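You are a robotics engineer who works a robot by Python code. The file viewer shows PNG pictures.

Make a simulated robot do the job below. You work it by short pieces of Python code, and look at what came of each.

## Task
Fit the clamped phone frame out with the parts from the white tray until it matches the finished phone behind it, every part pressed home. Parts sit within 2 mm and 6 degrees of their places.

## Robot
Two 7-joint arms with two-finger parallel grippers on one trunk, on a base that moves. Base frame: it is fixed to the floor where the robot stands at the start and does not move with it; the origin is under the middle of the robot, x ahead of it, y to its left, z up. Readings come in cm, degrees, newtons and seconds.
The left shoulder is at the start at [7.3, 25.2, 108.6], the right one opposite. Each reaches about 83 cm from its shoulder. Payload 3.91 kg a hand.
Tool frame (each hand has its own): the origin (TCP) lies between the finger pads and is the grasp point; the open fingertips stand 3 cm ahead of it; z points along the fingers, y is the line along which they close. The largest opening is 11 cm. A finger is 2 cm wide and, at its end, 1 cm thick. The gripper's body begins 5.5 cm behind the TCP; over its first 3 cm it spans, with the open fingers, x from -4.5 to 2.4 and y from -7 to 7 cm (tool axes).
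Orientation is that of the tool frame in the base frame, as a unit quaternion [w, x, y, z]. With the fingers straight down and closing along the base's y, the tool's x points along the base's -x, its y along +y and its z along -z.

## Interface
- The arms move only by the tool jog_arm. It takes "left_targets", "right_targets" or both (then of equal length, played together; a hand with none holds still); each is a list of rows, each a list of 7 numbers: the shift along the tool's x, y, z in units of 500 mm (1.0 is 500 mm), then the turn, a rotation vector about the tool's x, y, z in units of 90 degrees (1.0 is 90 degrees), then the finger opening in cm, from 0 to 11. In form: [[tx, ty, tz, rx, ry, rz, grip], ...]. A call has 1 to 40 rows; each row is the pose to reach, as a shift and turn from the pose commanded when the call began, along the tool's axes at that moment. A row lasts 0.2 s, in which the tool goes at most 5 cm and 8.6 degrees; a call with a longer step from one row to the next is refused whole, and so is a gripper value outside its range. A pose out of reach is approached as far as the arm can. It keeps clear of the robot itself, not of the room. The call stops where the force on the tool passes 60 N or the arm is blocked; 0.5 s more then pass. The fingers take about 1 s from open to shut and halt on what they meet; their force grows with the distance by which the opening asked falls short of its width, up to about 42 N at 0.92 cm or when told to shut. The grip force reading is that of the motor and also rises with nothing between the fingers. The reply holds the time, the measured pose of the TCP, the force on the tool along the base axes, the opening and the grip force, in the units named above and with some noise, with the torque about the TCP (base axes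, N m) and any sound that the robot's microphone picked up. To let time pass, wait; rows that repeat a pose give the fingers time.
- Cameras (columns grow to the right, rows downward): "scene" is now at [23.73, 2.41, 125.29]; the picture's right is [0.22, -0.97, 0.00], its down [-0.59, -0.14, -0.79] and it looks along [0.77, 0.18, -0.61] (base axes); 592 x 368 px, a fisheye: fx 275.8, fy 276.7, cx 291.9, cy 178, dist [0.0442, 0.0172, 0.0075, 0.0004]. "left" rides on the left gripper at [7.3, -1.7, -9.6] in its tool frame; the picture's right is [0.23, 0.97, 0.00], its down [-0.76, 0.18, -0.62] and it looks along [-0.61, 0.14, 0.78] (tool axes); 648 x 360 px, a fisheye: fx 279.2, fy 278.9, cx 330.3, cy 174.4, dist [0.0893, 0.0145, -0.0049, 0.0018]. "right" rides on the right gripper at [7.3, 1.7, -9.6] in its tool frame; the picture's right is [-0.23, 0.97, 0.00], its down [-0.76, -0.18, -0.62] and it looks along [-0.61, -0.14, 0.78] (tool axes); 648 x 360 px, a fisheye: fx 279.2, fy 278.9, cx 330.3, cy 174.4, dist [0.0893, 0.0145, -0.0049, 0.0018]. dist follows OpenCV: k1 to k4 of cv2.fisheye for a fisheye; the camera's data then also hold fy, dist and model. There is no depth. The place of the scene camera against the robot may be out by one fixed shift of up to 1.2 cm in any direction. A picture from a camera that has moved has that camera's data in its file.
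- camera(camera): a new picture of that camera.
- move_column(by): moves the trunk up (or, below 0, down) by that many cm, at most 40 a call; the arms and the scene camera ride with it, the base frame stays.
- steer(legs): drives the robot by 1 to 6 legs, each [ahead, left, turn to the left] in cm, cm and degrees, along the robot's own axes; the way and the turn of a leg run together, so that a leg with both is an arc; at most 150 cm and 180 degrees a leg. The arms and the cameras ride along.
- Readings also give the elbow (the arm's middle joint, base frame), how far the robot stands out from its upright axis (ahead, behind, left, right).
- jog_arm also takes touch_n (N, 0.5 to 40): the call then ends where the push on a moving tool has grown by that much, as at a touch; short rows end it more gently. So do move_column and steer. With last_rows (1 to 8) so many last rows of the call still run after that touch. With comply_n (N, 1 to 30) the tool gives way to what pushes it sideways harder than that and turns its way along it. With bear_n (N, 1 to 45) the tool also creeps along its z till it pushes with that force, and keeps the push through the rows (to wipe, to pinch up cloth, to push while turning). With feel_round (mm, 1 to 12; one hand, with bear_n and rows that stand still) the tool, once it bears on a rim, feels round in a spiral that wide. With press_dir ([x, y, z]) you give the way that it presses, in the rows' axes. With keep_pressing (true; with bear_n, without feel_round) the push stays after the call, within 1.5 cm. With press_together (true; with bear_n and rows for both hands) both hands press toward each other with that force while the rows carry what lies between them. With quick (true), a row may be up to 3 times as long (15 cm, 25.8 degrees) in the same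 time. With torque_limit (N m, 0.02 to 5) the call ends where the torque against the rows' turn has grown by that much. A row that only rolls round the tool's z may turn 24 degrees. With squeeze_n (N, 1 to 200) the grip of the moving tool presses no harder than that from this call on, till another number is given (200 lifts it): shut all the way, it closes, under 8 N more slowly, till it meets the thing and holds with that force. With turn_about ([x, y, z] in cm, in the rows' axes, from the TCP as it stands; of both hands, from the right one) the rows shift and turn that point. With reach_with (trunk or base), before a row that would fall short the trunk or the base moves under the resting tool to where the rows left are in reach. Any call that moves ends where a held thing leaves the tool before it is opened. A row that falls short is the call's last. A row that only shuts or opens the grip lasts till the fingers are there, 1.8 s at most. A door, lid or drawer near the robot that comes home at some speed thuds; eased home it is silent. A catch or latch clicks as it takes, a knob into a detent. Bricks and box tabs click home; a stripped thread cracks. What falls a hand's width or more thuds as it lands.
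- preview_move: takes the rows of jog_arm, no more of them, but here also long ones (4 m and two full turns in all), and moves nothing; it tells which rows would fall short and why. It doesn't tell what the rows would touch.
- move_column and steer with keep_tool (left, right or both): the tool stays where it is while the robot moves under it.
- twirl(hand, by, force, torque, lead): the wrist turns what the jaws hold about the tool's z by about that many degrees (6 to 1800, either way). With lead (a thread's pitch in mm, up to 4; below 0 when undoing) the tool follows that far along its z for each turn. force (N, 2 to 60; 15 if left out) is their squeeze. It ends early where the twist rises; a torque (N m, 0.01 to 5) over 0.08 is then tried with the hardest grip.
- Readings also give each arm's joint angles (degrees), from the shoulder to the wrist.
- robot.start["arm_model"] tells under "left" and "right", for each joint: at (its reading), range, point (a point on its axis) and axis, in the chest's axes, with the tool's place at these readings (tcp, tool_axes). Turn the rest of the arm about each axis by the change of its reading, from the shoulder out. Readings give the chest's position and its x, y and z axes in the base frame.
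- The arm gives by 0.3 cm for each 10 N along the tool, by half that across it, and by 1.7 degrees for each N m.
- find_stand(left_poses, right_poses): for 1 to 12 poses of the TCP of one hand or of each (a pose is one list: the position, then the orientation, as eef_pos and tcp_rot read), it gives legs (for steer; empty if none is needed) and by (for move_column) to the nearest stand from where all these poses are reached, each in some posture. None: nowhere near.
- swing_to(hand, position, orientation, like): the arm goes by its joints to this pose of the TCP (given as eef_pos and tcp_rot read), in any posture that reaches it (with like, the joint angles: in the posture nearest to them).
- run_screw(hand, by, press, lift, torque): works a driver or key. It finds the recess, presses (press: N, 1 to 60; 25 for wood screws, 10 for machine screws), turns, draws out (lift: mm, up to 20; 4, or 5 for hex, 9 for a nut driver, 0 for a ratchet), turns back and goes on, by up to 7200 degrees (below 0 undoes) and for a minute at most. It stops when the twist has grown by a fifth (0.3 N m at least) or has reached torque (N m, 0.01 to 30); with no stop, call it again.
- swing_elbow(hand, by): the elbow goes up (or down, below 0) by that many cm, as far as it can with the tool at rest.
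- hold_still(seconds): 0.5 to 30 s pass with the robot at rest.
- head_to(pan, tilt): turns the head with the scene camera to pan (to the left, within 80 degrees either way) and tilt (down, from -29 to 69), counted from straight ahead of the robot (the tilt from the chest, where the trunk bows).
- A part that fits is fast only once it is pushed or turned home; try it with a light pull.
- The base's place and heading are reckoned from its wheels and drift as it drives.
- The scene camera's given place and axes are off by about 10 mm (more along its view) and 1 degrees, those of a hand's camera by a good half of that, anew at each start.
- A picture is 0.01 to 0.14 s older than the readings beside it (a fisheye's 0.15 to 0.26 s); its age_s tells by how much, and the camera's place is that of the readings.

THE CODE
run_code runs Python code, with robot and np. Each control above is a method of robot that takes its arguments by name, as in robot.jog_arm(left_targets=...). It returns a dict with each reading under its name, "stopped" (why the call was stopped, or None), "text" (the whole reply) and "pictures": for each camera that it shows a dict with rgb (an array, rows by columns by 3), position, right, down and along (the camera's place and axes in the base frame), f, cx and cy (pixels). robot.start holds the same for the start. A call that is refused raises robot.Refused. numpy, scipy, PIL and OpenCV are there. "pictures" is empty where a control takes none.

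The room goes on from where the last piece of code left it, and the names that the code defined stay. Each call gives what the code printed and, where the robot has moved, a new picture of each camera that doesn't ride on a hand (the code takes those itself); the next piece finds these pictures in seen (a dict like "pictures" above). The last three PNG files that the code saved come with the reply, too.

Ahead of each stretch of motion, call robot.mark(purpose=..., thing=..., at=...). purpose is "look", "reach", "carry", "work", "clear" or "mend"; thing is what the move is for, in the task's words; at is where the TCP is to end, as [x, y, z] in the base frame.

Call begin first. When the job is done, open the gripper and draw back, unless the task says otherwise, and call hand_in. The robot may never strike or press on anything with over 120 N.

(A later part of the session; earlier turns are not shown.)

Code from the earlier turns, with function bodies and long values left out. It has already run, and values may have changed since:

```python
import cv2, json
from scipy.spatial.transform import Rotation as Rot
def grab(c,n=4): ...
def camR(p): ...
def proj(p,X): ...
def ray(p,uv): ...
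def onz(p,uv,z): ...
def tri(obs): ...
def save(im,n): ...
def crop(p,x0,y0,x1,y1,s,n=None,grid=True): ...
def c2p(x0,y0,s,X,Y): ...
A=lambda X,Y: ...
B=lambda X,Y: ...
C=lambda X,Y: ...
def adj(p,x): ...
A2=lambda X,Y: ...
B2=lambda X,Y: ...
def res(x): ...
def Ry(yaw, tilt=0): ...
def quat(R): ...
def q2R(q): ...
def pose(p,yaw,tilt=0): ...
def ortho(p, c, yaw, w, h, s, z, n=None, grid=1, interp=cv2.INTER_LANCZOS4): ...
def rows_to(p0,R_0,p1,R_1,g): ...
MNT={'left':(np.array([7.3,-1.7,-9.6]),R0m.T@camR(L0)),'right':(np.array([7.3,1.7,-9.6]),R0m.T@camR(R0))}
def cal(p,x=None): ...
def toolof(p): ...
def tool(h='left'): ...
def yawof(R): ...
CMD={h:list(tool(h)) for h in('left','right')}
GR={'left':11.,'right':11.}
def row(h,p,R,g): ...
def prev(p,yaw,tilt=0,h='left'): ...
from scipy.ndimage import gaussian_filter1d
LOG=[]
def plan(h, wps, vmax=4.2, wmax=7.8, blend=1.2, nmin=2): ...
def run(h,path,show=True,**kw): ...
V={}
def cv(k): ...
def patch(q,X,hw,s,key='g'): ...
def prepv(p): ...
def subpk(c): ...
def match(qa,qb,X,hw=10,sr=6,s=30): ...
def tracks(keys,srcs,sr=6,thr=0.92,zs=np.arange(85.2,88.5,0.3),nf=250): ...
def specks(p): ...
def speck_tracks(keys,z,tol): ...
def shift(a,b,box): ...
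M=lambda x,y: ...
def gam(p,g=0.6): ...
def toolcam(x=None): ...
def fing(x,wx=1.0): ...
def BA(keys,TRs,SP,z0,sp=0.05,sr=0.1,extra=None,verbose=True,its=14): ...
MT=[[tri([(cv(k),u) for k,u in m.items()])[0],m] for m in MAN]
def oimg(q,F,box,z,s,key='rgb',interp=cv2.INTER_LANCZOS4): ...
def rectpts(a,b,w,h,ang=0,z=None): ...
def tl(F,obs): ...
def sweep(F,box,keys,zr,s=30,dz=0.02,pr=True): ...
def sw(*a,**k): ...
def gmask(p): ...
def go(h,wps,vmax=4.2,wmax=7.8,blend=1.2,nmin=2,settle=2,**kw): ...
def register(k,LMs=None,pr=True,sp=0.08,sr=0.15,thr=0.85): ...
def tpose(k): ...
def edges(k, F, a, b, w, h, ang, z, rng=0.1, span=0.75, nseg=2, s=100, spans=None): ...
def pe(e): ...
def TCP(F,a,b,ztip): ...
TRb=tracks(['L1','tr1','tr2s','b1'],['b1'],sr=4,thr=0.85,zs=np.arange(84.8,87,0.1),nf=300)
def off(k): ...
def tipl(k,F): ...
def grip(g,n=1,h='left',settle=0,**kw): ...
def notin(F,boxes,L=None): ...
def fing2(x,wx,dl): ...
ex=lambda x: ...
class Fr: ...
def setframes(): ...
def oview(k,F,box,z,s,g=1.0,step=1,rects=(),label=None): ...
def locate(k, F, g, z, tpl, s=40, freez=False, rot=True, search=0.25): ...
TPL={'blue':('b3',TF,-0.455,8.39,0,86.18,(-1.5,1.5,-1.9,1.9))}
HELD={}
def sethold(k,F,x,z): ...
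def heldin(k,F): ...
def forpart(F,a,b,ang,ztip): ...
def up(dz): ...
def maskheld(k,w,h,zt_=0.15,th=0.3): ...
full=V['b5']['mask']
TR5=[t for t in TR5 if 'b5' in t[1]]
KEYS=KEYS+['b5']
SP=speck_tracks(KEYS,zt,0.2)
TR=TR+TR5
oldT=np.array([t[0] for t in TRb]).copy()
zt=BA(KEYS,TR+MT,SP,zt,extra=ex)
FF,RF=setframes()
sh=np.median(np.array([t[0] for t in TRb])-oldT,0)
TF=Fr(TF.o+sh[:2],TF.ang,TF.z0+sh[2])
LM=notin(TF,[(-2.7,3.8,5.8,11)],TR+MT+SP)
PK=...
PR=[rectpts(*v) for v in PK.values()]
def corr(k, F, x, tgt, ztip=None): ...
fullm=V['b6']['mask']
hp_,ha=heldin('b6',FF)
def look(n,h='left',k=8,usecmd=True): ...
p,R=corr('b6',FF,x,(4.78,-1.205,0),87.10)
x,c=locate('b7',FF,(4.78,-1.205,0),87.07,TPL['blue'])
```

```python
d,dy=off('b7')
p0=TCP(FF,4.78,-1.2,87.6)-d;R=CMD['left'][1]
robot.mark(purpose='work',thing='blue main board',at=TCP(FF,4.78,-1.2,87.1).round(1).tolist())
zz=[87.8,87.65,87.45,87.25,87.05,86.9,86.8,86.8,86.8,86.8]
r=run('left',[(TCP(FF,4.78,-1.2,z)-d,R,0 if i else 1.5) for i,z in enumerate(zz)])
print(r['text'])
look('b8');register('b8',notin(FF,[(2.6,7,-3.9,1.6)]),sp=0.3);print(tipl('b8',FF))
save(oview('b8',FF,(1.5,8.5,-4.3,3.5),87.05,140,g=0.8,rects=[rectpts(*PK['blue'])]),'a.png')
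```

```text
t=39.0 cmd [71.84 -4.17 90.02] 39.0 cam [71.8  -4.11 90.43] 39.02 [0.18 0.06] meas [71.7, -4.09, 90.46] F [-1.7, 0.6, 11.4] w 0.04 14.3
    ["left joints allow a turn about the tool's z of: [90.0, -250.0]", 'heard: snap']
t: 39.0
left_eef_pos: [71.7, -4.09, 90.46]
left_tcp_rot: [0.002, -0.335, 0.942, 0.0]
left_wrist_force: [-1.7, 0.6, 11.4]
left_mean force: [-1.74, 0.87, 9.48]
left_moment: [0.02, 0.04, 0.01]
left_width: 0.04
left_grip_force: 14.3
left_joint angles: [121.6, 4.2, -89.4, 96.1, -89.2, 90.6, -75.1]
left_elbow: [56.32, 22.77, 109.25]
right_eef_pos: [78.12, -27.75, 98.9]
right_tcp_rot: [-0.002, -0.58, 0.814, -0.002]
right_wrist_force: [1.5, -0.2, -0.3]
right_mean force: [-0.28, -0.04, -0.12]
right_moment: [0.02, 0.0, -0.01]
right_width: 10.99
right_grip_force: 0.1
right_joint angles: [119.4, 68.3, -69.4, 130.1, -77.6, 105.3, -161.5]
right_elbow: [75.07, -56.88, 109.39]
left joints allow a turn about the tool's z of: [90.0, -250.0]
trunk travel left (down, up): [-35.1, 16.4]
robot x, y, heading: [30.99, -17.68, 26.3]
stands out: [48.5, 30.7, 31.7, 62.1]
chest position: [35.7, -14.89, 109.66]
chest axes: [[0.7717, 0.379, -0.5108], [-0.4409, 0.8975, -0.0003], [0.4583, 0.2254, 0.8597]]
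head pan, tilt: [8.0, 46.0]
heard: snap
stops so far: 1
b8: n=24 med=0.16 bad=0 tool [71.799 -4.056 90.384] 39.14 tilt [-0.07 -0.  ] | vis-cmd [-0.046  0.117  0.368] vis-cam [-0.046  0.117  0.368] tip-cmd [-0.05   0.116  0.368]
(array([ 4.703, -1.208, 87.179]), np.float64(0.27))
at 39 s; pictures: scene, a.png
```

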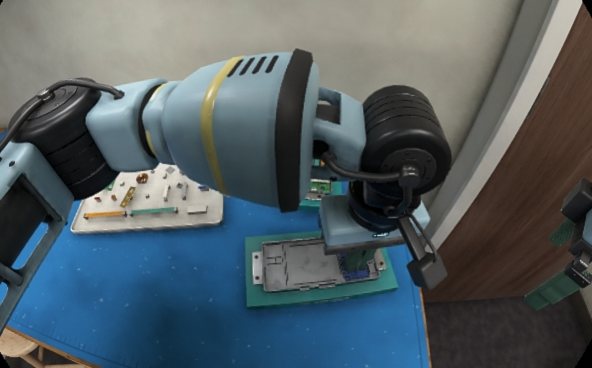

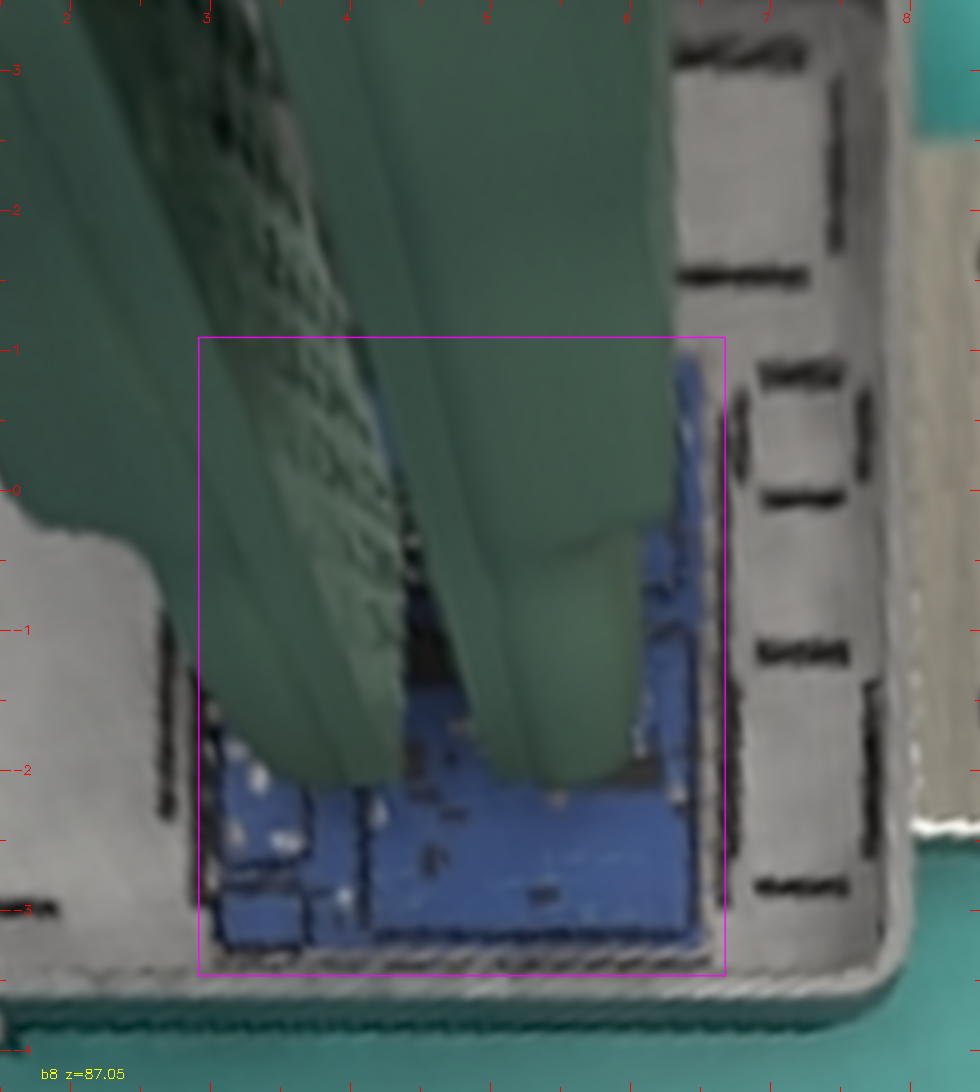

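```python
print(sw(TF,(2.0,3.6,3.4,4.8),['b1','b3','tr2s','tr1'],(85.1,85.9),dz=0.01))
print('motor',sw(TF,(-1.3,-0.6,3.8,4.6),['b1','b3','tr2s','L1'],(85.1,85.9),dz=0.01))
save(np.hstack([oview(k,TF,(-2,7.5,0.8,8.5),85.45,82,rects=[(2.8,4.15,1.85,1.4,-38)]) for k in('b1','tr1')]),'a.png')
save(np.hstack([oview('ref2',RF,(2.6,8,-3.7,1.3),87.30,140,g=0.9,rects=[(5.4,0,1.85,1.4,0),(5.3,-2.15,2.25,2.0,0)]),oview('b7',FF,(2.6,8,-3.7,1.3),87.1,140,g=0.7,rects=[(5.4,0,1.85,1.4,0),(5.3,-2.15,2.25,2.0,0)])]),'b.png')
```

```text
{'b1/b3': (85.75, 0.96), 'b1/tr2s': (85.56, 0.55), 'b1/tr1': (85.58, 0.66), 'b3/tr2s': (85.55, 0.59), 'b3/tr1': (85.58, 0.66), 'tr2s/tr1': (85.55, 0.64)}
motor {'b1/b3': (85.55, 0.95), 'b1/tr2s': (85.57, 0.63), 'b1/L1': (85.66, 0.68), 'b3/tr2s': (85.55, 0.64), 'b3/L1': (85.68, 0.67), 'tr2s/L1': (85.5, 0.72)}
at 39 s; pictures: a.png, b.png
```

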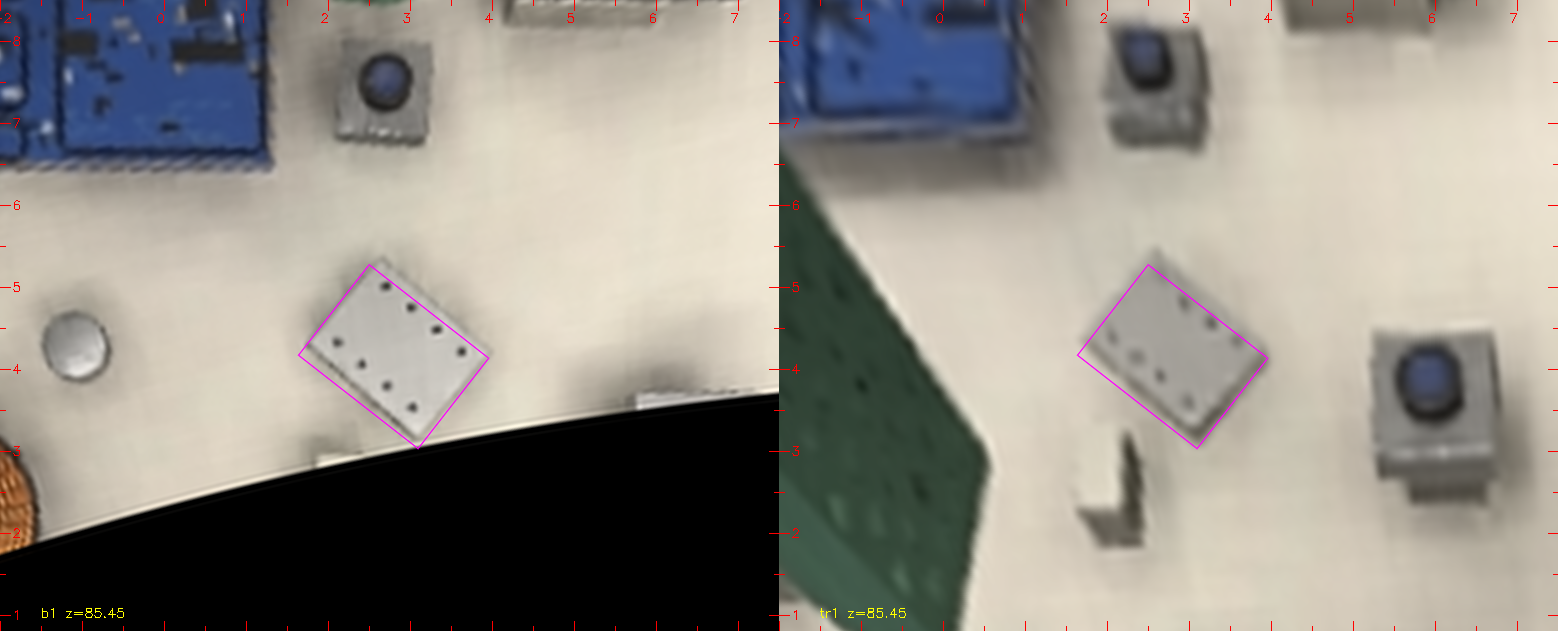

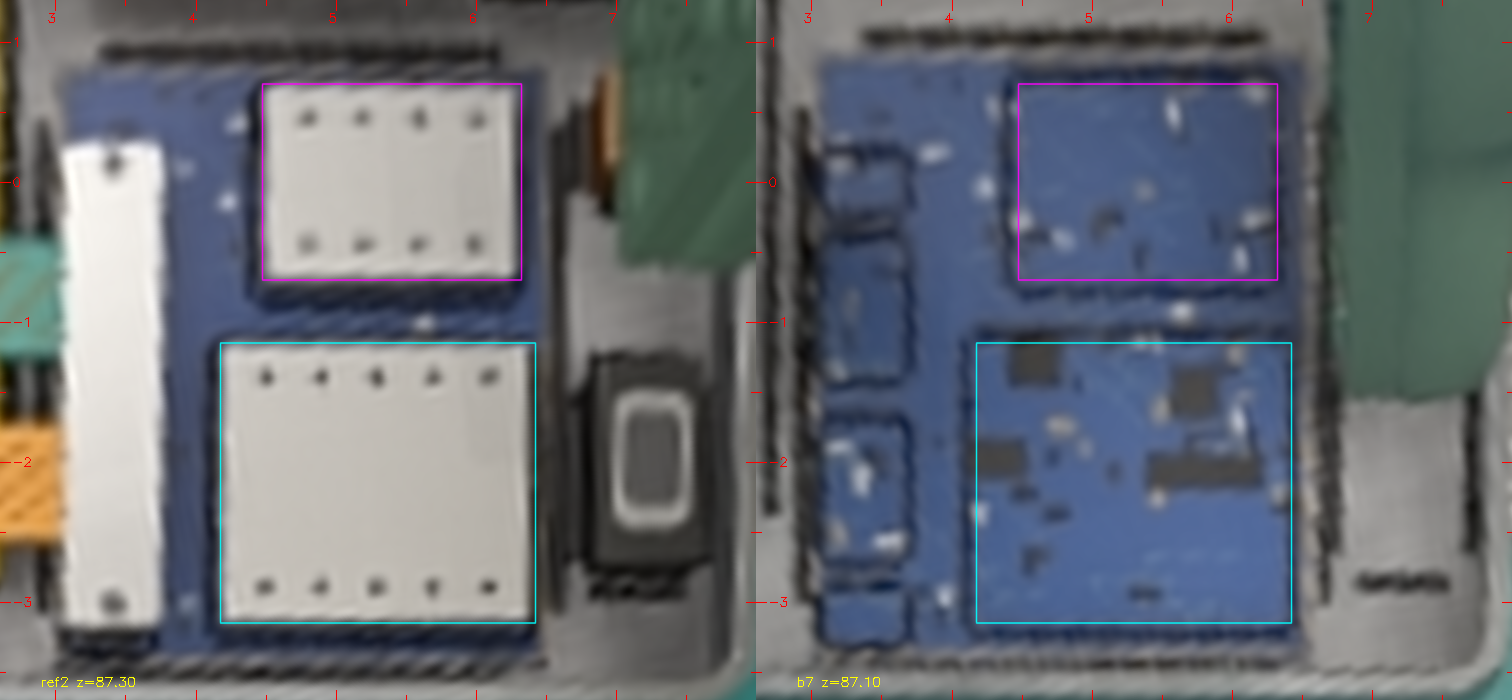

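```python
LM=notin(FF,[(2.6,7,-3.9,1.4)],LM)
def hover(name,thing,a,b,ztip,yaw,g,zg,lift=2.5,tilt=None,settle=4):
    p=TCP(TF,a,b,ztip);R=Ry(yaw) if tilt is None else tilt
    robot.mark(purpose='reach',thing=thing,at=TCP(TF,a,b,zg).round(1).tolist())
    c=CMD['left'][0];top=TCP(FF,0,0,89.2)[2]
    r=go('left',[(np.r_[c[:2],max(c[2]+0.3,top-0.3)],None,None),(np.r_[p[:2],max(p[2]+0.3,top-0.8)],R,g),(p,R,g)],blend=1.5,settle=settle)
    print(r['left_joint angles']);look(name);register(name);print(tipl(name,TF));return r
r=hover('s1','small shield',2.86,4.24,87.0,182,2.4,85.4)
crop(V['s1'],0,0,648,360,2.2,'a.png',grid=False)
TPL['shS']=('ref1',RF,5.4,0,0,87.31,(-0.8,0.8,-0.6,0.6))
for k in('s1','b1'): print(locate(k,TF,(2.86,4.24,-38),85.56,TPL['shS']))
print(sw(TF,(2.2,3.5,3.6,4.9),['b1','s1','tr1'],(85.1,85.9),dz=0.01))
```

```text
t=44.3 cmd [71.23 35.15 90.16] -178.0 cam [71.04 35.17 89.99] -178.21 [-0.04 -0.12] meas [71.01, 35.23, 90.12] F [-0.1, 0.0, 0.6] w 2.4 0.1
    ["left joints allow a turn about the tool's z of: [180.0, -150.0]"]
[121.5, 43.8, -90.1, 81.9, -89.4, 90.5, 13.8]
s1: n=39 med=0.26 bad=5 tool [71.145 35.173 90.042] -178.22 tilt [-0.08 -0.06] | vis-cmd [-0.089  0.025 -0.122] vis-cam [-0.089  0.025 -0.122] tip-cmd [-0.093  0.022 -0.122]
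(array([ 2.784,  4.183, 86.878]), np.float64(141.78))
(array([  2.863,   4.248, -40.968,  85.56 ]), np.float32(0.903))
(array([  2.864,   4.248, -40.89 ,  85.56 ]), np.float32(0.944))
{'b1/s1': (85.56, 0.73), 'b1/tr1': (85.58, 0.68), 's1/tr1': (85.58, 0.36)}
at 44 s; pictures: scene, a.png
```

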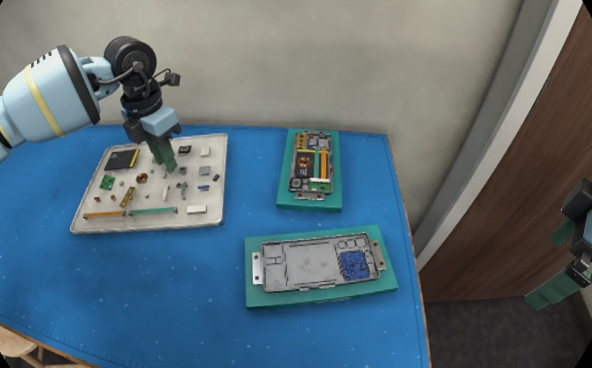

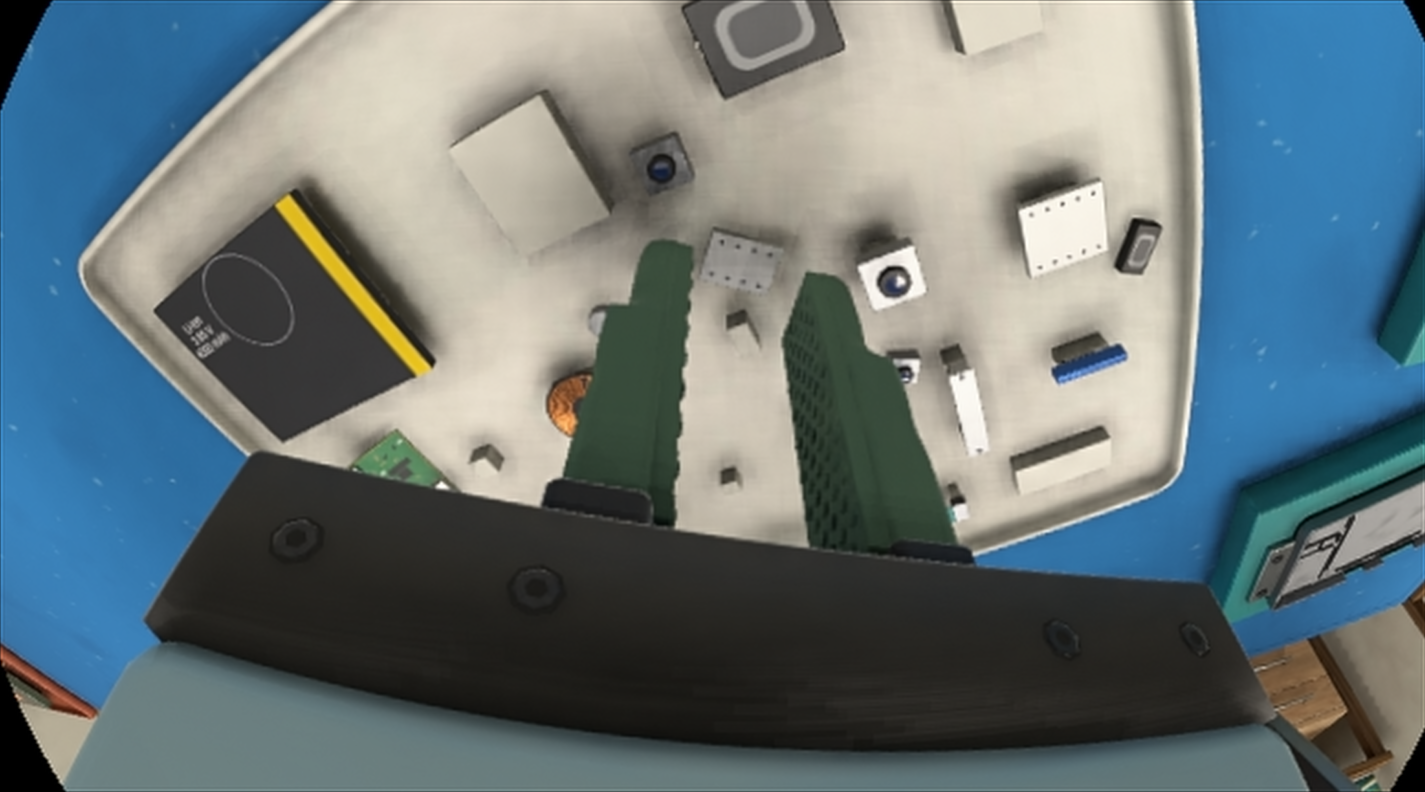

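```python
def pick(k,name,a,b,ztip,yaw,sq=10,fac=0.6,boxes=(),R=None):
    global LM
    d,dy=off(k);p=TCP(TF,a,b,ztip)-fac*d;R=Ry(yaw-fac*dy) if R is None else R;g=GR['left']
    path=plan('left',[(np.r_[p[:2],(CMD['left'][0][2]+p[2])/2+0.2],R,None),(p,R,None)],vmax=0.7,blend=1.0)
    r=run('left',path+[(p,R,g)]+[(p,R,0)]*3,squeeze_n=sq)
    LM=notin(TF,boxes,LM)
    look(name);register(name);print(tipl(name,TF));return r
r=pick('s1','s2',2.863,4.248,85.38,179.1,boxes=[(1.2,4.5,2.7,5.8)])
x,c=locate('s2',TF,(2.863,4.248,-40.9),85.56,TPL['shS']);print(x,c);sethold('s2',TF,x,85.56)
save(oview('s2',TF.sub(2.863,4.248,-40.9),(-3,3,-2.5,2.5),85.56,150,rects=[(0,0,1.8,1.4,0)]),'a.png')
```

```text
t=46.9 cmd [71.3  35.14 88.62] 179.2 cam [71.11 35.09 88.6 ] 179.23 [-0.05 -0.15] meas [71.19, 35.23, 88.64] F [-0.1, 0.2, 0.1] w 1.72 10.7
    ["left joints allow a turn about the tool's z of: [180.0, -160.0]"]
s2: n=17 med=0.25 bad=2 tool [71.266 35.128 88.566] 179.21 tilt [-0.08 -0.01] | vis-cmd [-0.032 -0.01  -0.052] vis-cam [-0.032 -0.01  -0.052] tip-cmd [-0.036 -0.01  -0.052]
(array([ 2.893,  4.248, 85.401]), np.float64(139.21))
[  2.875   4.232 -41.089  85.56 ] 0.793
in hand [-0.024 -0.003  2.841] -270.3
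at 47 s; pictures: scene, a.png
```

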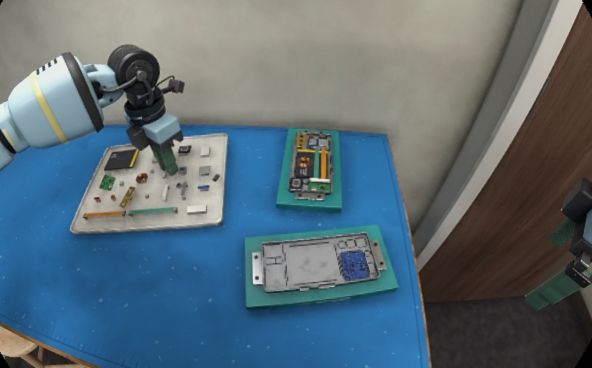

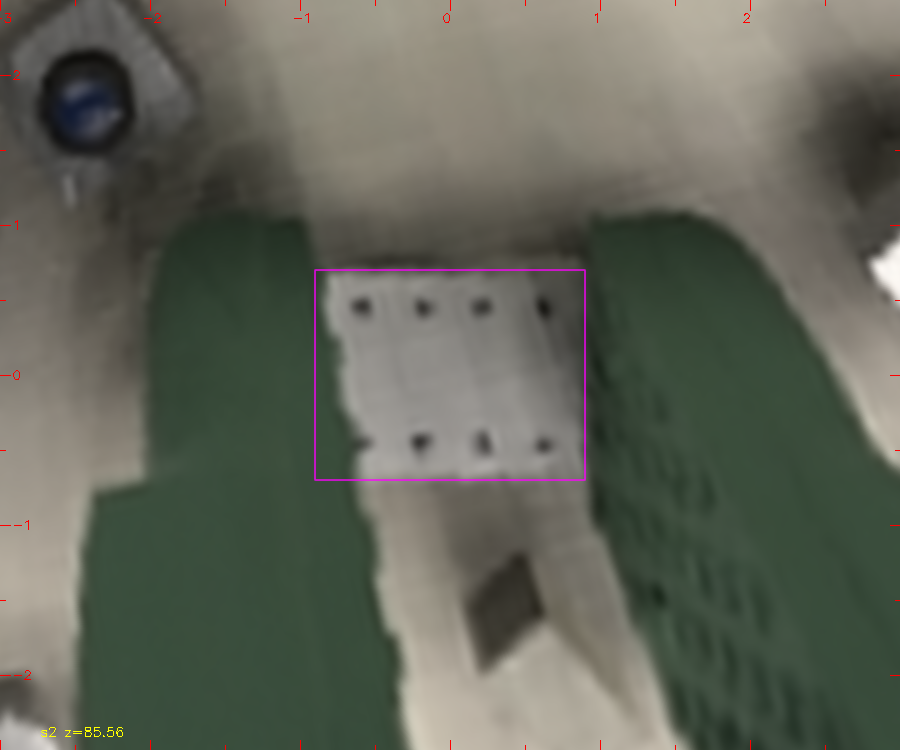

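```python
def grow(k,others,F,zr,nf=200,thr=0.88,boxes=()):
    global LM
    T_=tracks([k]+others,[k],sr=3,thr=thr,zs=np.arange(zr[0],zr[1],0.1)+F.z0,nf=nf);n=0
    for t in notin(F,boxes,T_):
        ob=[(cv(j),u) for j,u in t[1].items()];X,e=tri(ob)
        ds=np.array([(X-q['position'])/np.linalg.norm(X-q['position']) for q,_ in ob])
        if np.abs(e).max()<0.45 and (ds@ds.T).min()<0.985 and abs(X[2]-t[0][2])<0.15: t[0]=X;LM.append(t);n+=1
    print('grown',n)
def lookheld(name,w,h,boxes=(),F=None,**kw):
    look(name);full=V[name]['mask'];V[name]['mask']=maskheld(name,w,h);register(name,notin(F or FF,boxes),**kw);V[name]['mask0']=V[name]['mask'];V[name]['mask']=full
def carry(thing,a,b,ang,zhover,zend,lift=3.4,settle=4):
    p,yaw=forpart(FF,a,b,ang,zhover)
    robot.mark(purpose='carry',thing=thing,at=(p+[0,0,zend-zhover]).round(1).tolist())
    c=CMD['left'][0];top=TCP(FF,0,0,89.2)[2]
    r=go('left',[(np.r_[c[:2],top-0.2],CMD['left'][1] if False else None,None),(np.r_[p[:2],top],yaw,None),(p,yaw,None)],blend=1.5,settle=settle);print(r['left_joint angles']);return r
def seeheld(name,part,wh,**kw):
    lookheld(name,*wh);hp_,ha=heldin(name,FF);x,c=locate(name,FF,(hp_[0],hp_[1],ha),hp_[2],TPL[part],search=0.1,**kw);print('tips',tipl(name,FF),'expected',hp_.round(3),round(ha,2),'seen',x,c);return x
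r=carry('small shield',5.4,0,0,87.65,87.2)
x=seeheld('s3','shS',(1.8,1.4))
print(locate('s3',FF,(4.78,-1.205,0),87.06,TPL['blue'][:6]+((-1.7,1.5,-2.0,-0.3),)))
save(oview('s3',FF,(1.5,8.5,-4.3,3.5),87.1,140,g=0.8,rects=[rectpts(*PK['blue']),rectpts(5.4,0,1.96,1.56),rectpts(5.3,-2.15,2.36,2.16)]),'a.png')
```

```text
t=50.4 cmd [73.19 -3.83 90.85] -140.8 cam [73.08 -3.86 90.91] -140.86 [-0.08 -0.26] meas [73.12, -3.81, 90.99] F [0.0, -0.7, 0.4] w 1.72 10.1
    ["left joints allow a turn about the tool's z of: [270.0, -70.0]"]
[123.9, 3.5, -90.3, 92.9, -86.9, 89.4, 102.4]
s3: n=64 med=0.48 bad=22 tool [73.22  -3.923 90.821] -140.84 tilt [ 0.05 -0.04] | vis-cmd [ 0.026 -0.095 -0.034] vis-cam [ 0.026 -0.095 -0.034] tip-cmd [ 0.029 -0.097 -0.034]
tips (array([ 5.4960e+00, -1.4000e-02,  8.7616e+01]), np.float64(-179.71)) expected [ 5.4930e+00 -3.8000e-02  8.7775e+01] -0.0 seen [ 5.4930e+00 -3.6000e-02 -6.5000e-02  8.7775e+01] 0.706
(array([ 4.724, -1.253,  3.014, 87.06 ]), np.float32(0.923))
at 50 s; pictures: scene, a.png
```

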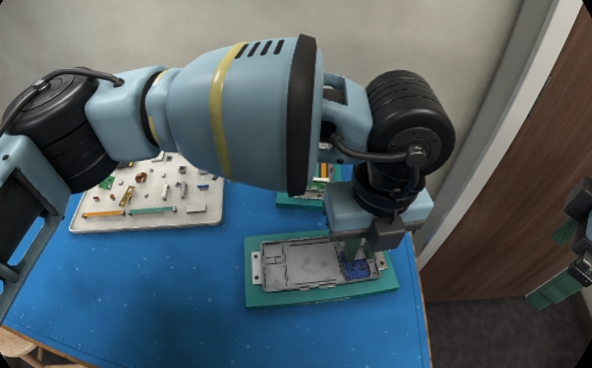

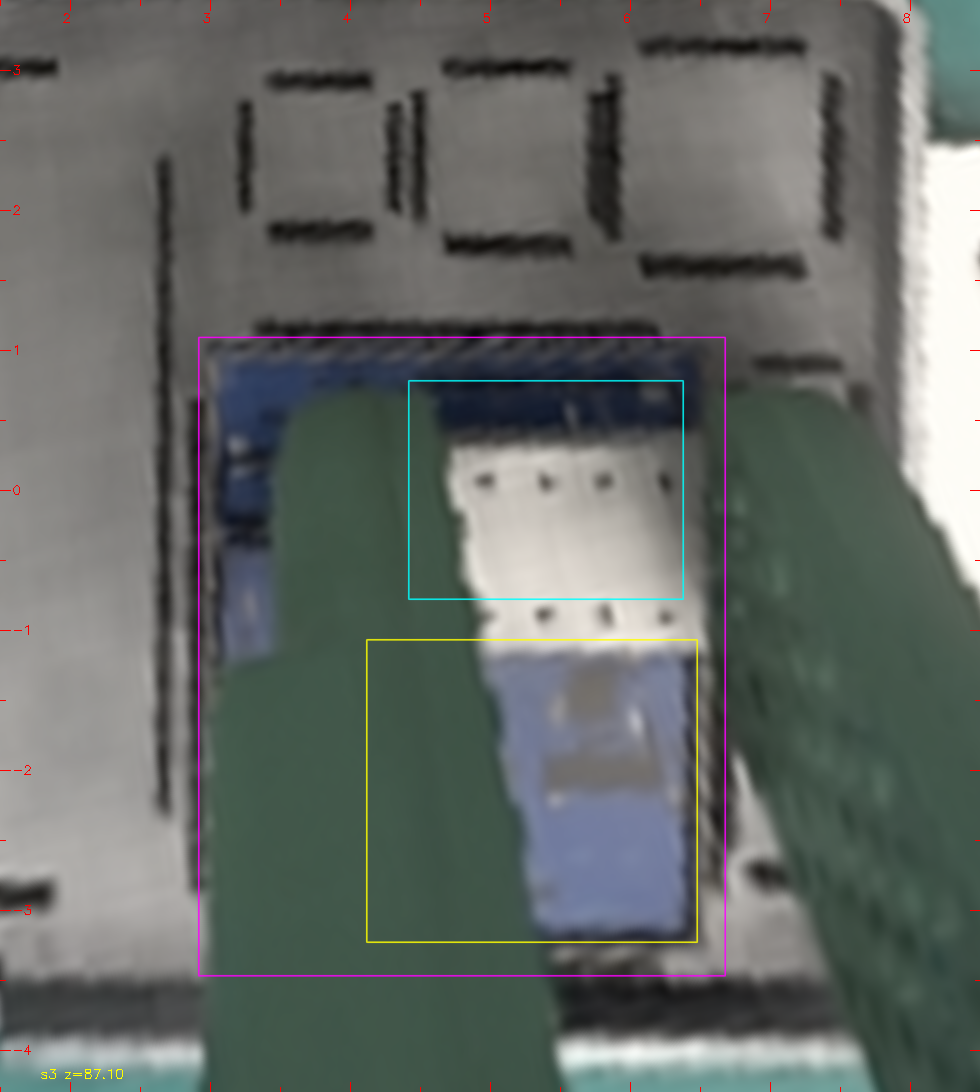

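```python
def fullBA(newkeys,extraTR=(),verbose=True):
    global KEYS,TR,SP,zt,FF,RF,TF,LM
    KEYS=KEYS+[k for k in newkeys if k not in KEYS]
    live=set(id(t) for t in LM)
    ids=set(id(t) for t in TR+MT+SP);TR=TR+[t for t in LM if id(t) not in ids]+list(extraTR)
    TR=[t for t in TR if sum(k in KEYS for k in t[1])>1]
    SP=speck_tracks(KEYS,zt,0.2)
    oldT=np.array([t[0] for t in TRb]).copy()
    zt=BA(KEYS,TR+MT,SP,zt,extra=ex,verbose=verbose,sp=0.06,its=10);FF,RF=setframes();sh=np.median(np.array([t[0] for t in TRb])-oldT,0);TF=Fr(TF.o+sh[:2],TF.ang,TF.z0+sh[2])
    print('FF',FF.o.round(3),round(FF.ang,2),round(FF.z0,3),[float(MT[i][0][2].round(3)) for i in(3,4,5,9)],'tray shift',sh.round(3))
    live|=set(id(t) for t in extraTR)
    good=lambda t:max(np.linalg.norm(proj(cv(k),t[0])-u) for k,u in t[1].items() if k in KEYS)<0.8
    LM=[t for t in TR+MT if id(t) in live and good(t)]+SP
fm=V['s3']['mask'];V['s3']['mask']=V['s3']['mask0']
for t in TR+MT+SP+LM:
    for k in('s3','b6','b8','s2','b2','b4'): t[1].pop(k,None)
T3=tracks(['fr1','fr2','b5','b7','s3'],['s3','b7'],sr=4,thr=0.86,zs=np.arange(86.9,87.7,0.08)+FF.z0,nf=300);T3=notin(FF,[(2.6,7,-3.9,1.4)],T3)
T1=tracks(['b1','tr1','tr2s','L1','s1'],['s1'],sr=4,thr=0.86,zs=np.arange(85.1,87,0.1)+TF.z0,nf=300);T1=notin(TF,[(1.2,4.5,2.7,8.5),(-2.7,1.6,5.8,11)],T1);print(len(T3),len(T1))
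fullBA(['b7','s1','s3'],T3+T1);V['s3']['mask']=fm
print(tipl('s3',FF),heldin('s3',FF))
print(sw(FF,(-3,1.5,-2,1.2),['fr1','fr2','b5','b7'],(86.6,87.3),dz=0.01),sw(FF,(3.0,6.1,1.55,3.2),['fr1','b7','s3'],(86.6,87.3),dz=0.01))
save(np.hstack([oview(k,FF,(2.2,8.5,-4.3,3.8),87.01,120,g=0.8,rects=PR) for k in('s3','b7')]),'a.png')
```

```text
154 65
cal [-0.458 -0.009  0.685] [-0.2   0.67 -0.13] zt 85.097 sd [0.012 0.012 0.019] [0.043 0.047 0.048] 0.032
L1 307 med 0.2 bad 9 [-0.02   0.021  0.011] [-0.04  0.04  0.01]
ref1 233 med 0.07 bad 1 [-0.254  0.036  0.018] [ 0.05 -0.1  -1.24]
ref2 225 med 0.06 bad 5 [0.043 0.377 0.178] [0.03 0.01 0.01]
fr1 259 med 0.13 bad 4 [ 0.096 -0.007 -0.075] [ 0.07 -0.15 -0.12]
fr2 209 med 0.14 bad 15 [ 0.222 -0.159 -0.01 ] [0.02 0.11 0.68]
tr1 260 med 0.12 bad 13 [ 0.038 -0.593 -0.027] [-0.09  0.07 -0.02]
tr2 146 med 0.09 bad 5 [ 0.236 -0.319  0.002] [-0.05 -0.1  -0.1 ]
tr2s 246 med 0.11 bad 11 [-0.013  0.018  0.062] [-0.01 -0.05 -0.01]
b1 158 med 0.08 bad 3 [ 0.073 -0.011 -0.023] [-0.07  0.04  0.03]
b3 102 med 0.08 bad 0 [-0.008  0.012  0.035] [ 0.1   0.01 -0.07]
b5 203 med 0.1 bad 8 [-0.021 -0.018 -0.038] [ 0.02 -0.    0.04]
b7 215 med 0.1 bad 1 [0.005 0.045 0.008] [-0.02 -0.05  0.22]
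s1 102 med 0.08 bad 3 [-0.065  0.017 -0.108] [-0.02 -0.01 -0.21]
s3 109 med 0.13 bad 3 [ 0.039 -0.064 -0.025] [-0.09  0.01 -0.02]
FF [69.787  0.373] -51.19 0.2 [87.346, 87.378, 87.343, 87.333] tray shift [ 0.016  0.016 -0.003]
(array([ 5.495e+00, -2.000e-03,  8.764e+01]), np.float64(-179.66)) (array([ 5.49181268e+00, -2.61387325e-02,  8.77986574e+01]), np.float64(0.040951499992274876))
{'fr1/fr2': (86.96, 0.87), 'fr1/b5': (86.88, 0.16), 'fr1/b7': (87.02, 0.18), 'fr2/b5': (86.99, 0.19), 'fr2/b7': (86.91, 0.2), 'b5/b7': (86.6, -0.13)} {'fr1/b7': (87.01, 0.93), 'fr1/s3': (87.02, 0.95), 'b7/s3': (87.02, 0.94)}
at 50 s; pictures: a.png
```

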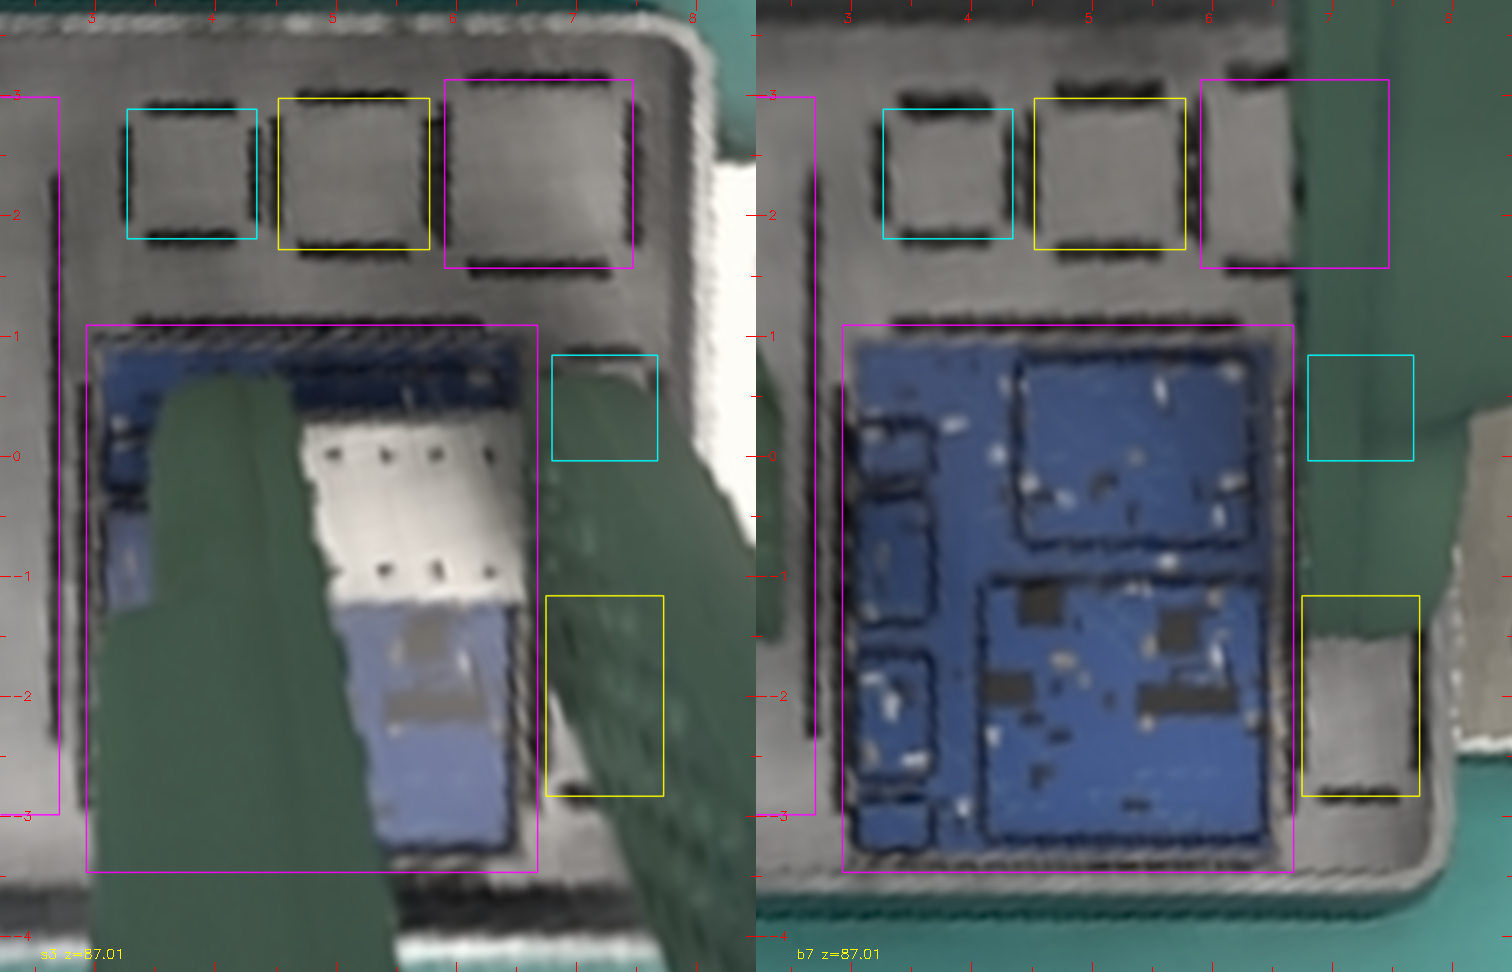

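```python
def ribs(k,F,a,b,w,h,z,ang=0,rng=0.08,span=0.55,s=100):
    q=cv(k);G=F.sub(a,b,ang);out={}
    for n,nv,tv,d,L in[('L',(-1,0),(0,1),w/2,h),('R',(1,0),(0,1),w/2,h),('B',(0,-1),(1,0),h/2,w),('T',(0,1),(1,0),h/2,w)]:
        o_=np.arange(-rng-0.1,rng+0.1001,1/s);l=np.linspace(-span*L/2,span*L/2,40)
        P_=(d+o_)[None,:,None]*np.array(nv)+l[:,None,None]*np.array(tv)
        uv=proj(q,G.w(P_[...,0],P_[...,1],z)).astype(np.float32)
        m=cv2.remap(q.get('mask0',q['mask']),uv[...,0],uv[...,1],cv2.INTER_NEAREST).min(1)>0
        if m.sum()<10: out[n]=np.nan;continue
        pr=gaussian_filter1d(cv2.remap(q['rgb'].astype(np.float32).max(2),uv[...,0],uv[...,1],cv2.INTER_CUBIC)[m].mean(0),2.5)
        i=np.where(abs(o_)<=rng,pr,1e9).argmin();dd=0.5*(pr[i-1]-pr[i+1])/(pr[i-1]-2*pr[i]+pr[i+1])
        out[n]=d+o_[i]+dd/s if abs(dd)<1 else np.nan
    return np.array([a-out['L'],a+out['R'],b-out['B'],b+out['T']])
np.set_printoptions(suppress=True,linewidth=160)
for n,v in PK.items():
    E=np.array([ribs(k,FF,*v,87.015) for k in('fr1','fr2','b5','b7','s3')]);m=np.nanmedian(E,0)
    print(n,'centre',((m[0]+m[1])/2).round(3),((m[2]+m[3])/2).round(3),'size',(m[1]-m[0]).round(3),(m[3]-m[2]).round(3),'sd',np.nanstd(E,0).round(3),(~np.isnan(E)).sum(0))
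SOCK=dict(shS=(5.37,0,1.96,1.56),shB=(5.27,-2.15,2.36,2.16),teal=(3.38,-0.88,0.62,1.05),orange=(3.38,-2.2,0.62,1.05),f1=(3.38,-0.03,0.62,0.5),f2=(3.38,-3.1,0.62,0.4))
for n,v in SOCK.items():
    m=ribs('b7',FF,*v,87.11);print(n,m.round(3),'centre',((m[0]+m[1])/2).round(3),((m[2]+m[3])/2).round(3),'size',(m[1]-m[0]).round(3),(m[3]-m[2]).round(3), ribs('s3',FF,*v,87.11).round(3),(ribs('b3',TF,v[0]-4.745-0.455,v[1]+1.23+8.39,v[2],v[3],86.22)+[5.2,5.2,-9.62,-9.62]).round(3))
print(locate('b7',FF,(4.75,-1.22,0),87.07,TPL['blue']))
```

```text
bat centre -1.019 0.007 size 7.395 5.986 sd [0.012 0.004 0.002 0.003] [5 4 5 3]
camS centre 3.791 2.35 size 1.087 1.087 sd [0.002 0.013 0.017 0.006] [5 4 5 5]
camM centre 5.157 2.359 size 1.324 1.288 sd [0.005 0.    0.006 0.01 ] [4 1 4 4]
camB centre 6.673 2.351 size 1.607 1.586 sd [0.004 0.008 0.006 0.005] [3 3 4 2]
org centre 7.229 0.4 size 0.913 0.875 sd [0.005 0.006 0.002 0.004] [2 2 2 2]
ear centre 7.221 -1.997 size 1.024 1.676 sd [0.016 0.015 0.003 0.001] [4 4 4 2]
blue centre 4.798 -1.187 size 3.789 4.552 sd [0.011 0.025 0.03  0.005] [3 4 4 3]
spk centre -6.323 2.479 size 2.846 2.213 sd [0.029 0.008 0.008 0.041] [5 5 5 5]
mot centre -5.616 0.887 size 0.999 0.99 sd [0.008 0.003 0.008 0.009] [5 5 5 5]
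green centre -6.3 -1.54 size 2.836 3.866 sd [0.008 0.024 0.017 0.006] [3 4 5 5]
shS [ 4.389  6.342 -0.793  0.769] centre 5.365 -0.012 size 1.953 1.562 [nan nan nan nan] [ 4.392  6.342 -0.799  0.777]
shB [ 4.106  6.442 -3.246 -1.084] centre 5.274 -2.165 size 2.336 2.163 [  nan 6.449   nan   nan] [ 4.097  6.443 -3.247 -1.099]
teal [   nan  3.691 -1.444 -0.381] centre nan -0.912 size nan 1.063 [nan nan nan nan] [ 3.051  3.689 -1.443    nan]
orange [   nan  3.694 -2.745 -1.69 ] centre nan -2.218 size nan 1.055 [nan nan nan nan] [ 3.049  3.686 -2.745 -1.681]
f1 [  nan 3.688   nan 0.207] centre nan nan size nan nan [3.072   nan   nan 0.234] [ 3.063  3.696 -0.274  0.204]
f2 [ 3.048  3.697 -3.34  -2.888] centre 3.372 -3.114 size 0.649 0.452 [nan nan nan nan] [ 3.043  3.684 -3.332 -2.862]
(array([ 4.744, -1.254,  0.322, 87.07 ]), np.float32(0.952))
at 50 s; pictures: none, as the robot has not moved
```

```python
def lower(k,x,tgt,ztip,settle=3,fac=1.0):
    p,R=corr(k,FF,x,tgt,ztip);c=CMD['left'][0]
    return go('left',[(np.r_[p[:2],(c[2]+p[2])/2],R,None),(p,R,None)],vmax=0.4,settle=settle)
hp_,ha=heldin('s3',FF);x=np.array([hp_[0],hp_[1],ha-0.06])
tgt=(5.365,-0.012,0.3)
r=lower('s3',x,tgt,87.33)
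x=seeheld('s4','shS',(1.8,1.4))
```

```text
t=51.7 cmd [73.13 -3.72 90.54] -140.5 cam [72.85 -3.86 90.56] -140.48 [-0.15 -0.29] meas [73.09, -3.69, 90.67] F [-0.6, -0.4, -1.4] w 1.72 9.6
    ["left joints allow a turn about the tool's z of: [270.0, -70.0]"]
s4: n=142 med=0.25 bad=23 tool [73.153 -3.747 90.516] -140.33 tilt [ 0.08 -0.05] | vis-cmd [ 0.028 -0.027 -0.029] vis-cam [ 0.028 -0.027 -0.029] tip-cmd [ 0.032 -0.029 -0.029]
tips (array([ 5.325,  0.043, 87.316]), np.float64(-179.13)) expected [ 5.322  0.019 87.474] 0.57 seen [ 5.314  0.035  0.631 87.474] 0.711
at 52 s; pictures: scene
```

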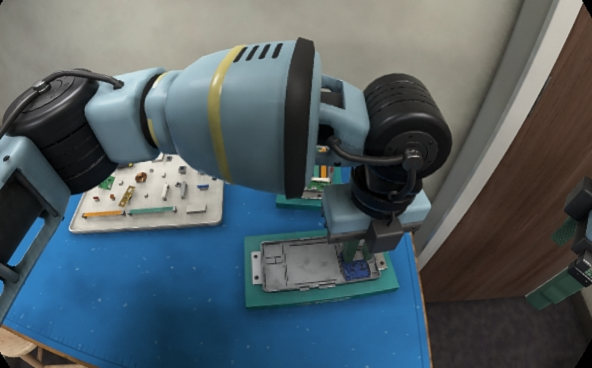

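```python
x=np.array([5.318,0.027,0.6])
p,R=corr('s4',FF,x,tgt,87.23);c=CMD['left'][0]
r=run('left',[(np.r_[p[:2],c[2]],R,0),(p,R,0)]+[(p,R,0)]*3)
x=seeheld('s5','shS',(1.8,1.4))
save(oview('s5',FF,(2.8,7.8,-2,2),87.2,200,g=0.8,rects=[rectpts(5.365,-0.012,1.96,1.56,0.3,87.11),rectpts(x[0],x[1],1.8,1.4,x[2],x[3])]),'a.png')
```

```text
t=52.8 cmd [73.12 -3.78 90.46] -140.8 cam [72.98 -3.82 90.44] -140.87 [-0.13 -0.33] meas [72.96, -3.78, 90.49] F [-0.8, -0.1, 0.2] w 1.72 10.0
    ["left joints allow a turn about the tool's z of: [270.0, -70.0]"]
s5: n=141 med=0.25 bad=28 tool [73.148 -3.76  90.425] -140.85 tilt [ 0.09 -0.05] | vis-cmd [ 0.023  0.021 -0.034] vis-cam [ 0.023  0.021 -0.034] tip-cmd [ 0.028  0.019 -0.034]
tips (array([ 5.332,  0.031, 87.225]), np.float64(-179.66)) expected [ 5.329  0.007 87.384] 0.05 seen [ 5.321  0.022  0.113 87.384] 0.71
at 53 s; pictures: scene, a.png
```

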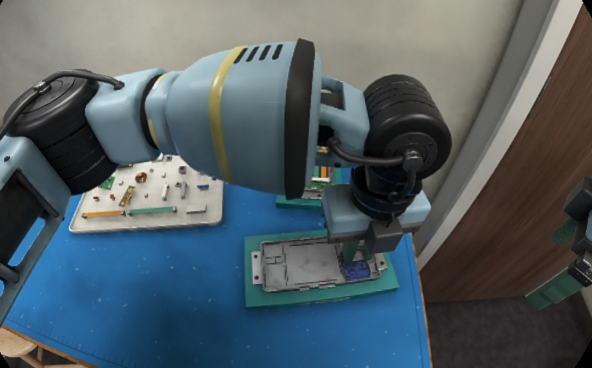

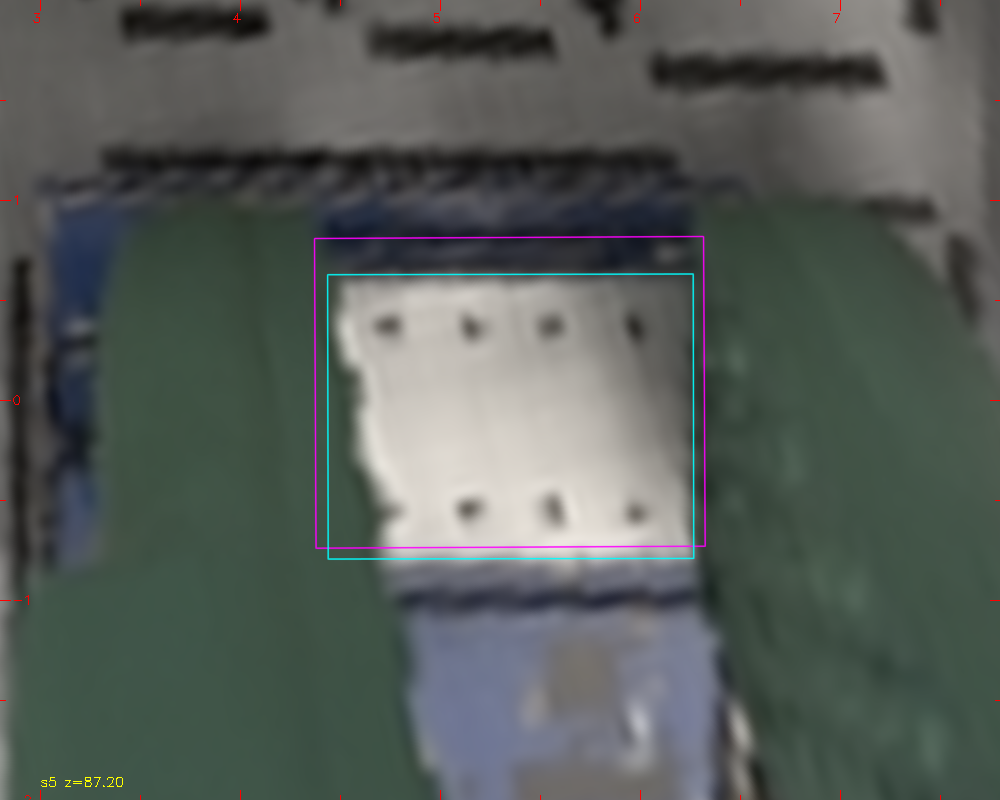

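```python
def release(name,dab=(0,0),dw=0.38,rise=0.6,pre=1):
    p=CMD['left'][0]+np.r_[FF.M@np.array(dab),0];R=CMD['left'][1];w=LOG[-1][5]['left_width']+dw
    r=run('left',[(p,R,0)]*pre+[(p,R,w)]*3+[(p+[0,0,rise*f],R,w) for f in(0.45,0.85,1,1,1,1)])
    look(name);return r
r=release('s6',(0.035,-0.02));register('s6',notin(FF,[(4,6.8,-1.2,1.2)]))
print(locate('s6',FF,(5.365,0,0),87.31,TPL['shS']),locate('s6',FF,(5.365,0,0),87.31,TPL['shS'],freez=True))
save(oview('s6',FF,(2.8,7.8,-2,2),87.2,200,g=0.8,rects=[rectpts(5.365,-0.012,1.96,1.56,0.3,87.11),rectpts(5.365,-0.012,1.8,1.4,0.3,87.31)]),'a.png')
```

```text
t=54.9 cmd [73.13 -3.82 91.06] -140.8 cam [72.99 -3.96 91.04] -140.88 [-0.02 -0.35] meas [73.06, -3.83, 91.08] F [0.3, -1.0, 0.1] w 2.15 0.1
    ["left joints allow a turn about the tool's z of: [270.0, -70.0]"]
s6: n=139 med=0.26 bad=23 tool [73.112 -3.918 91.013] -140.86 tilt [ 0.03 -0.05] | vis-cmd [-0.019 -0.097 -0.046] vis-cam [-0.019 -0.097 -0.046] tip-cmd [-0.017 -0.099 -0.046]
(array([ 5.351,  0.001,  1.043, 87.31 ]), np.float32(0.855)) (array([ 5.352, -0.001,  1.008, 87.306]), np.float32(0.855))
at 55 s; pictures: scene, a.png
```

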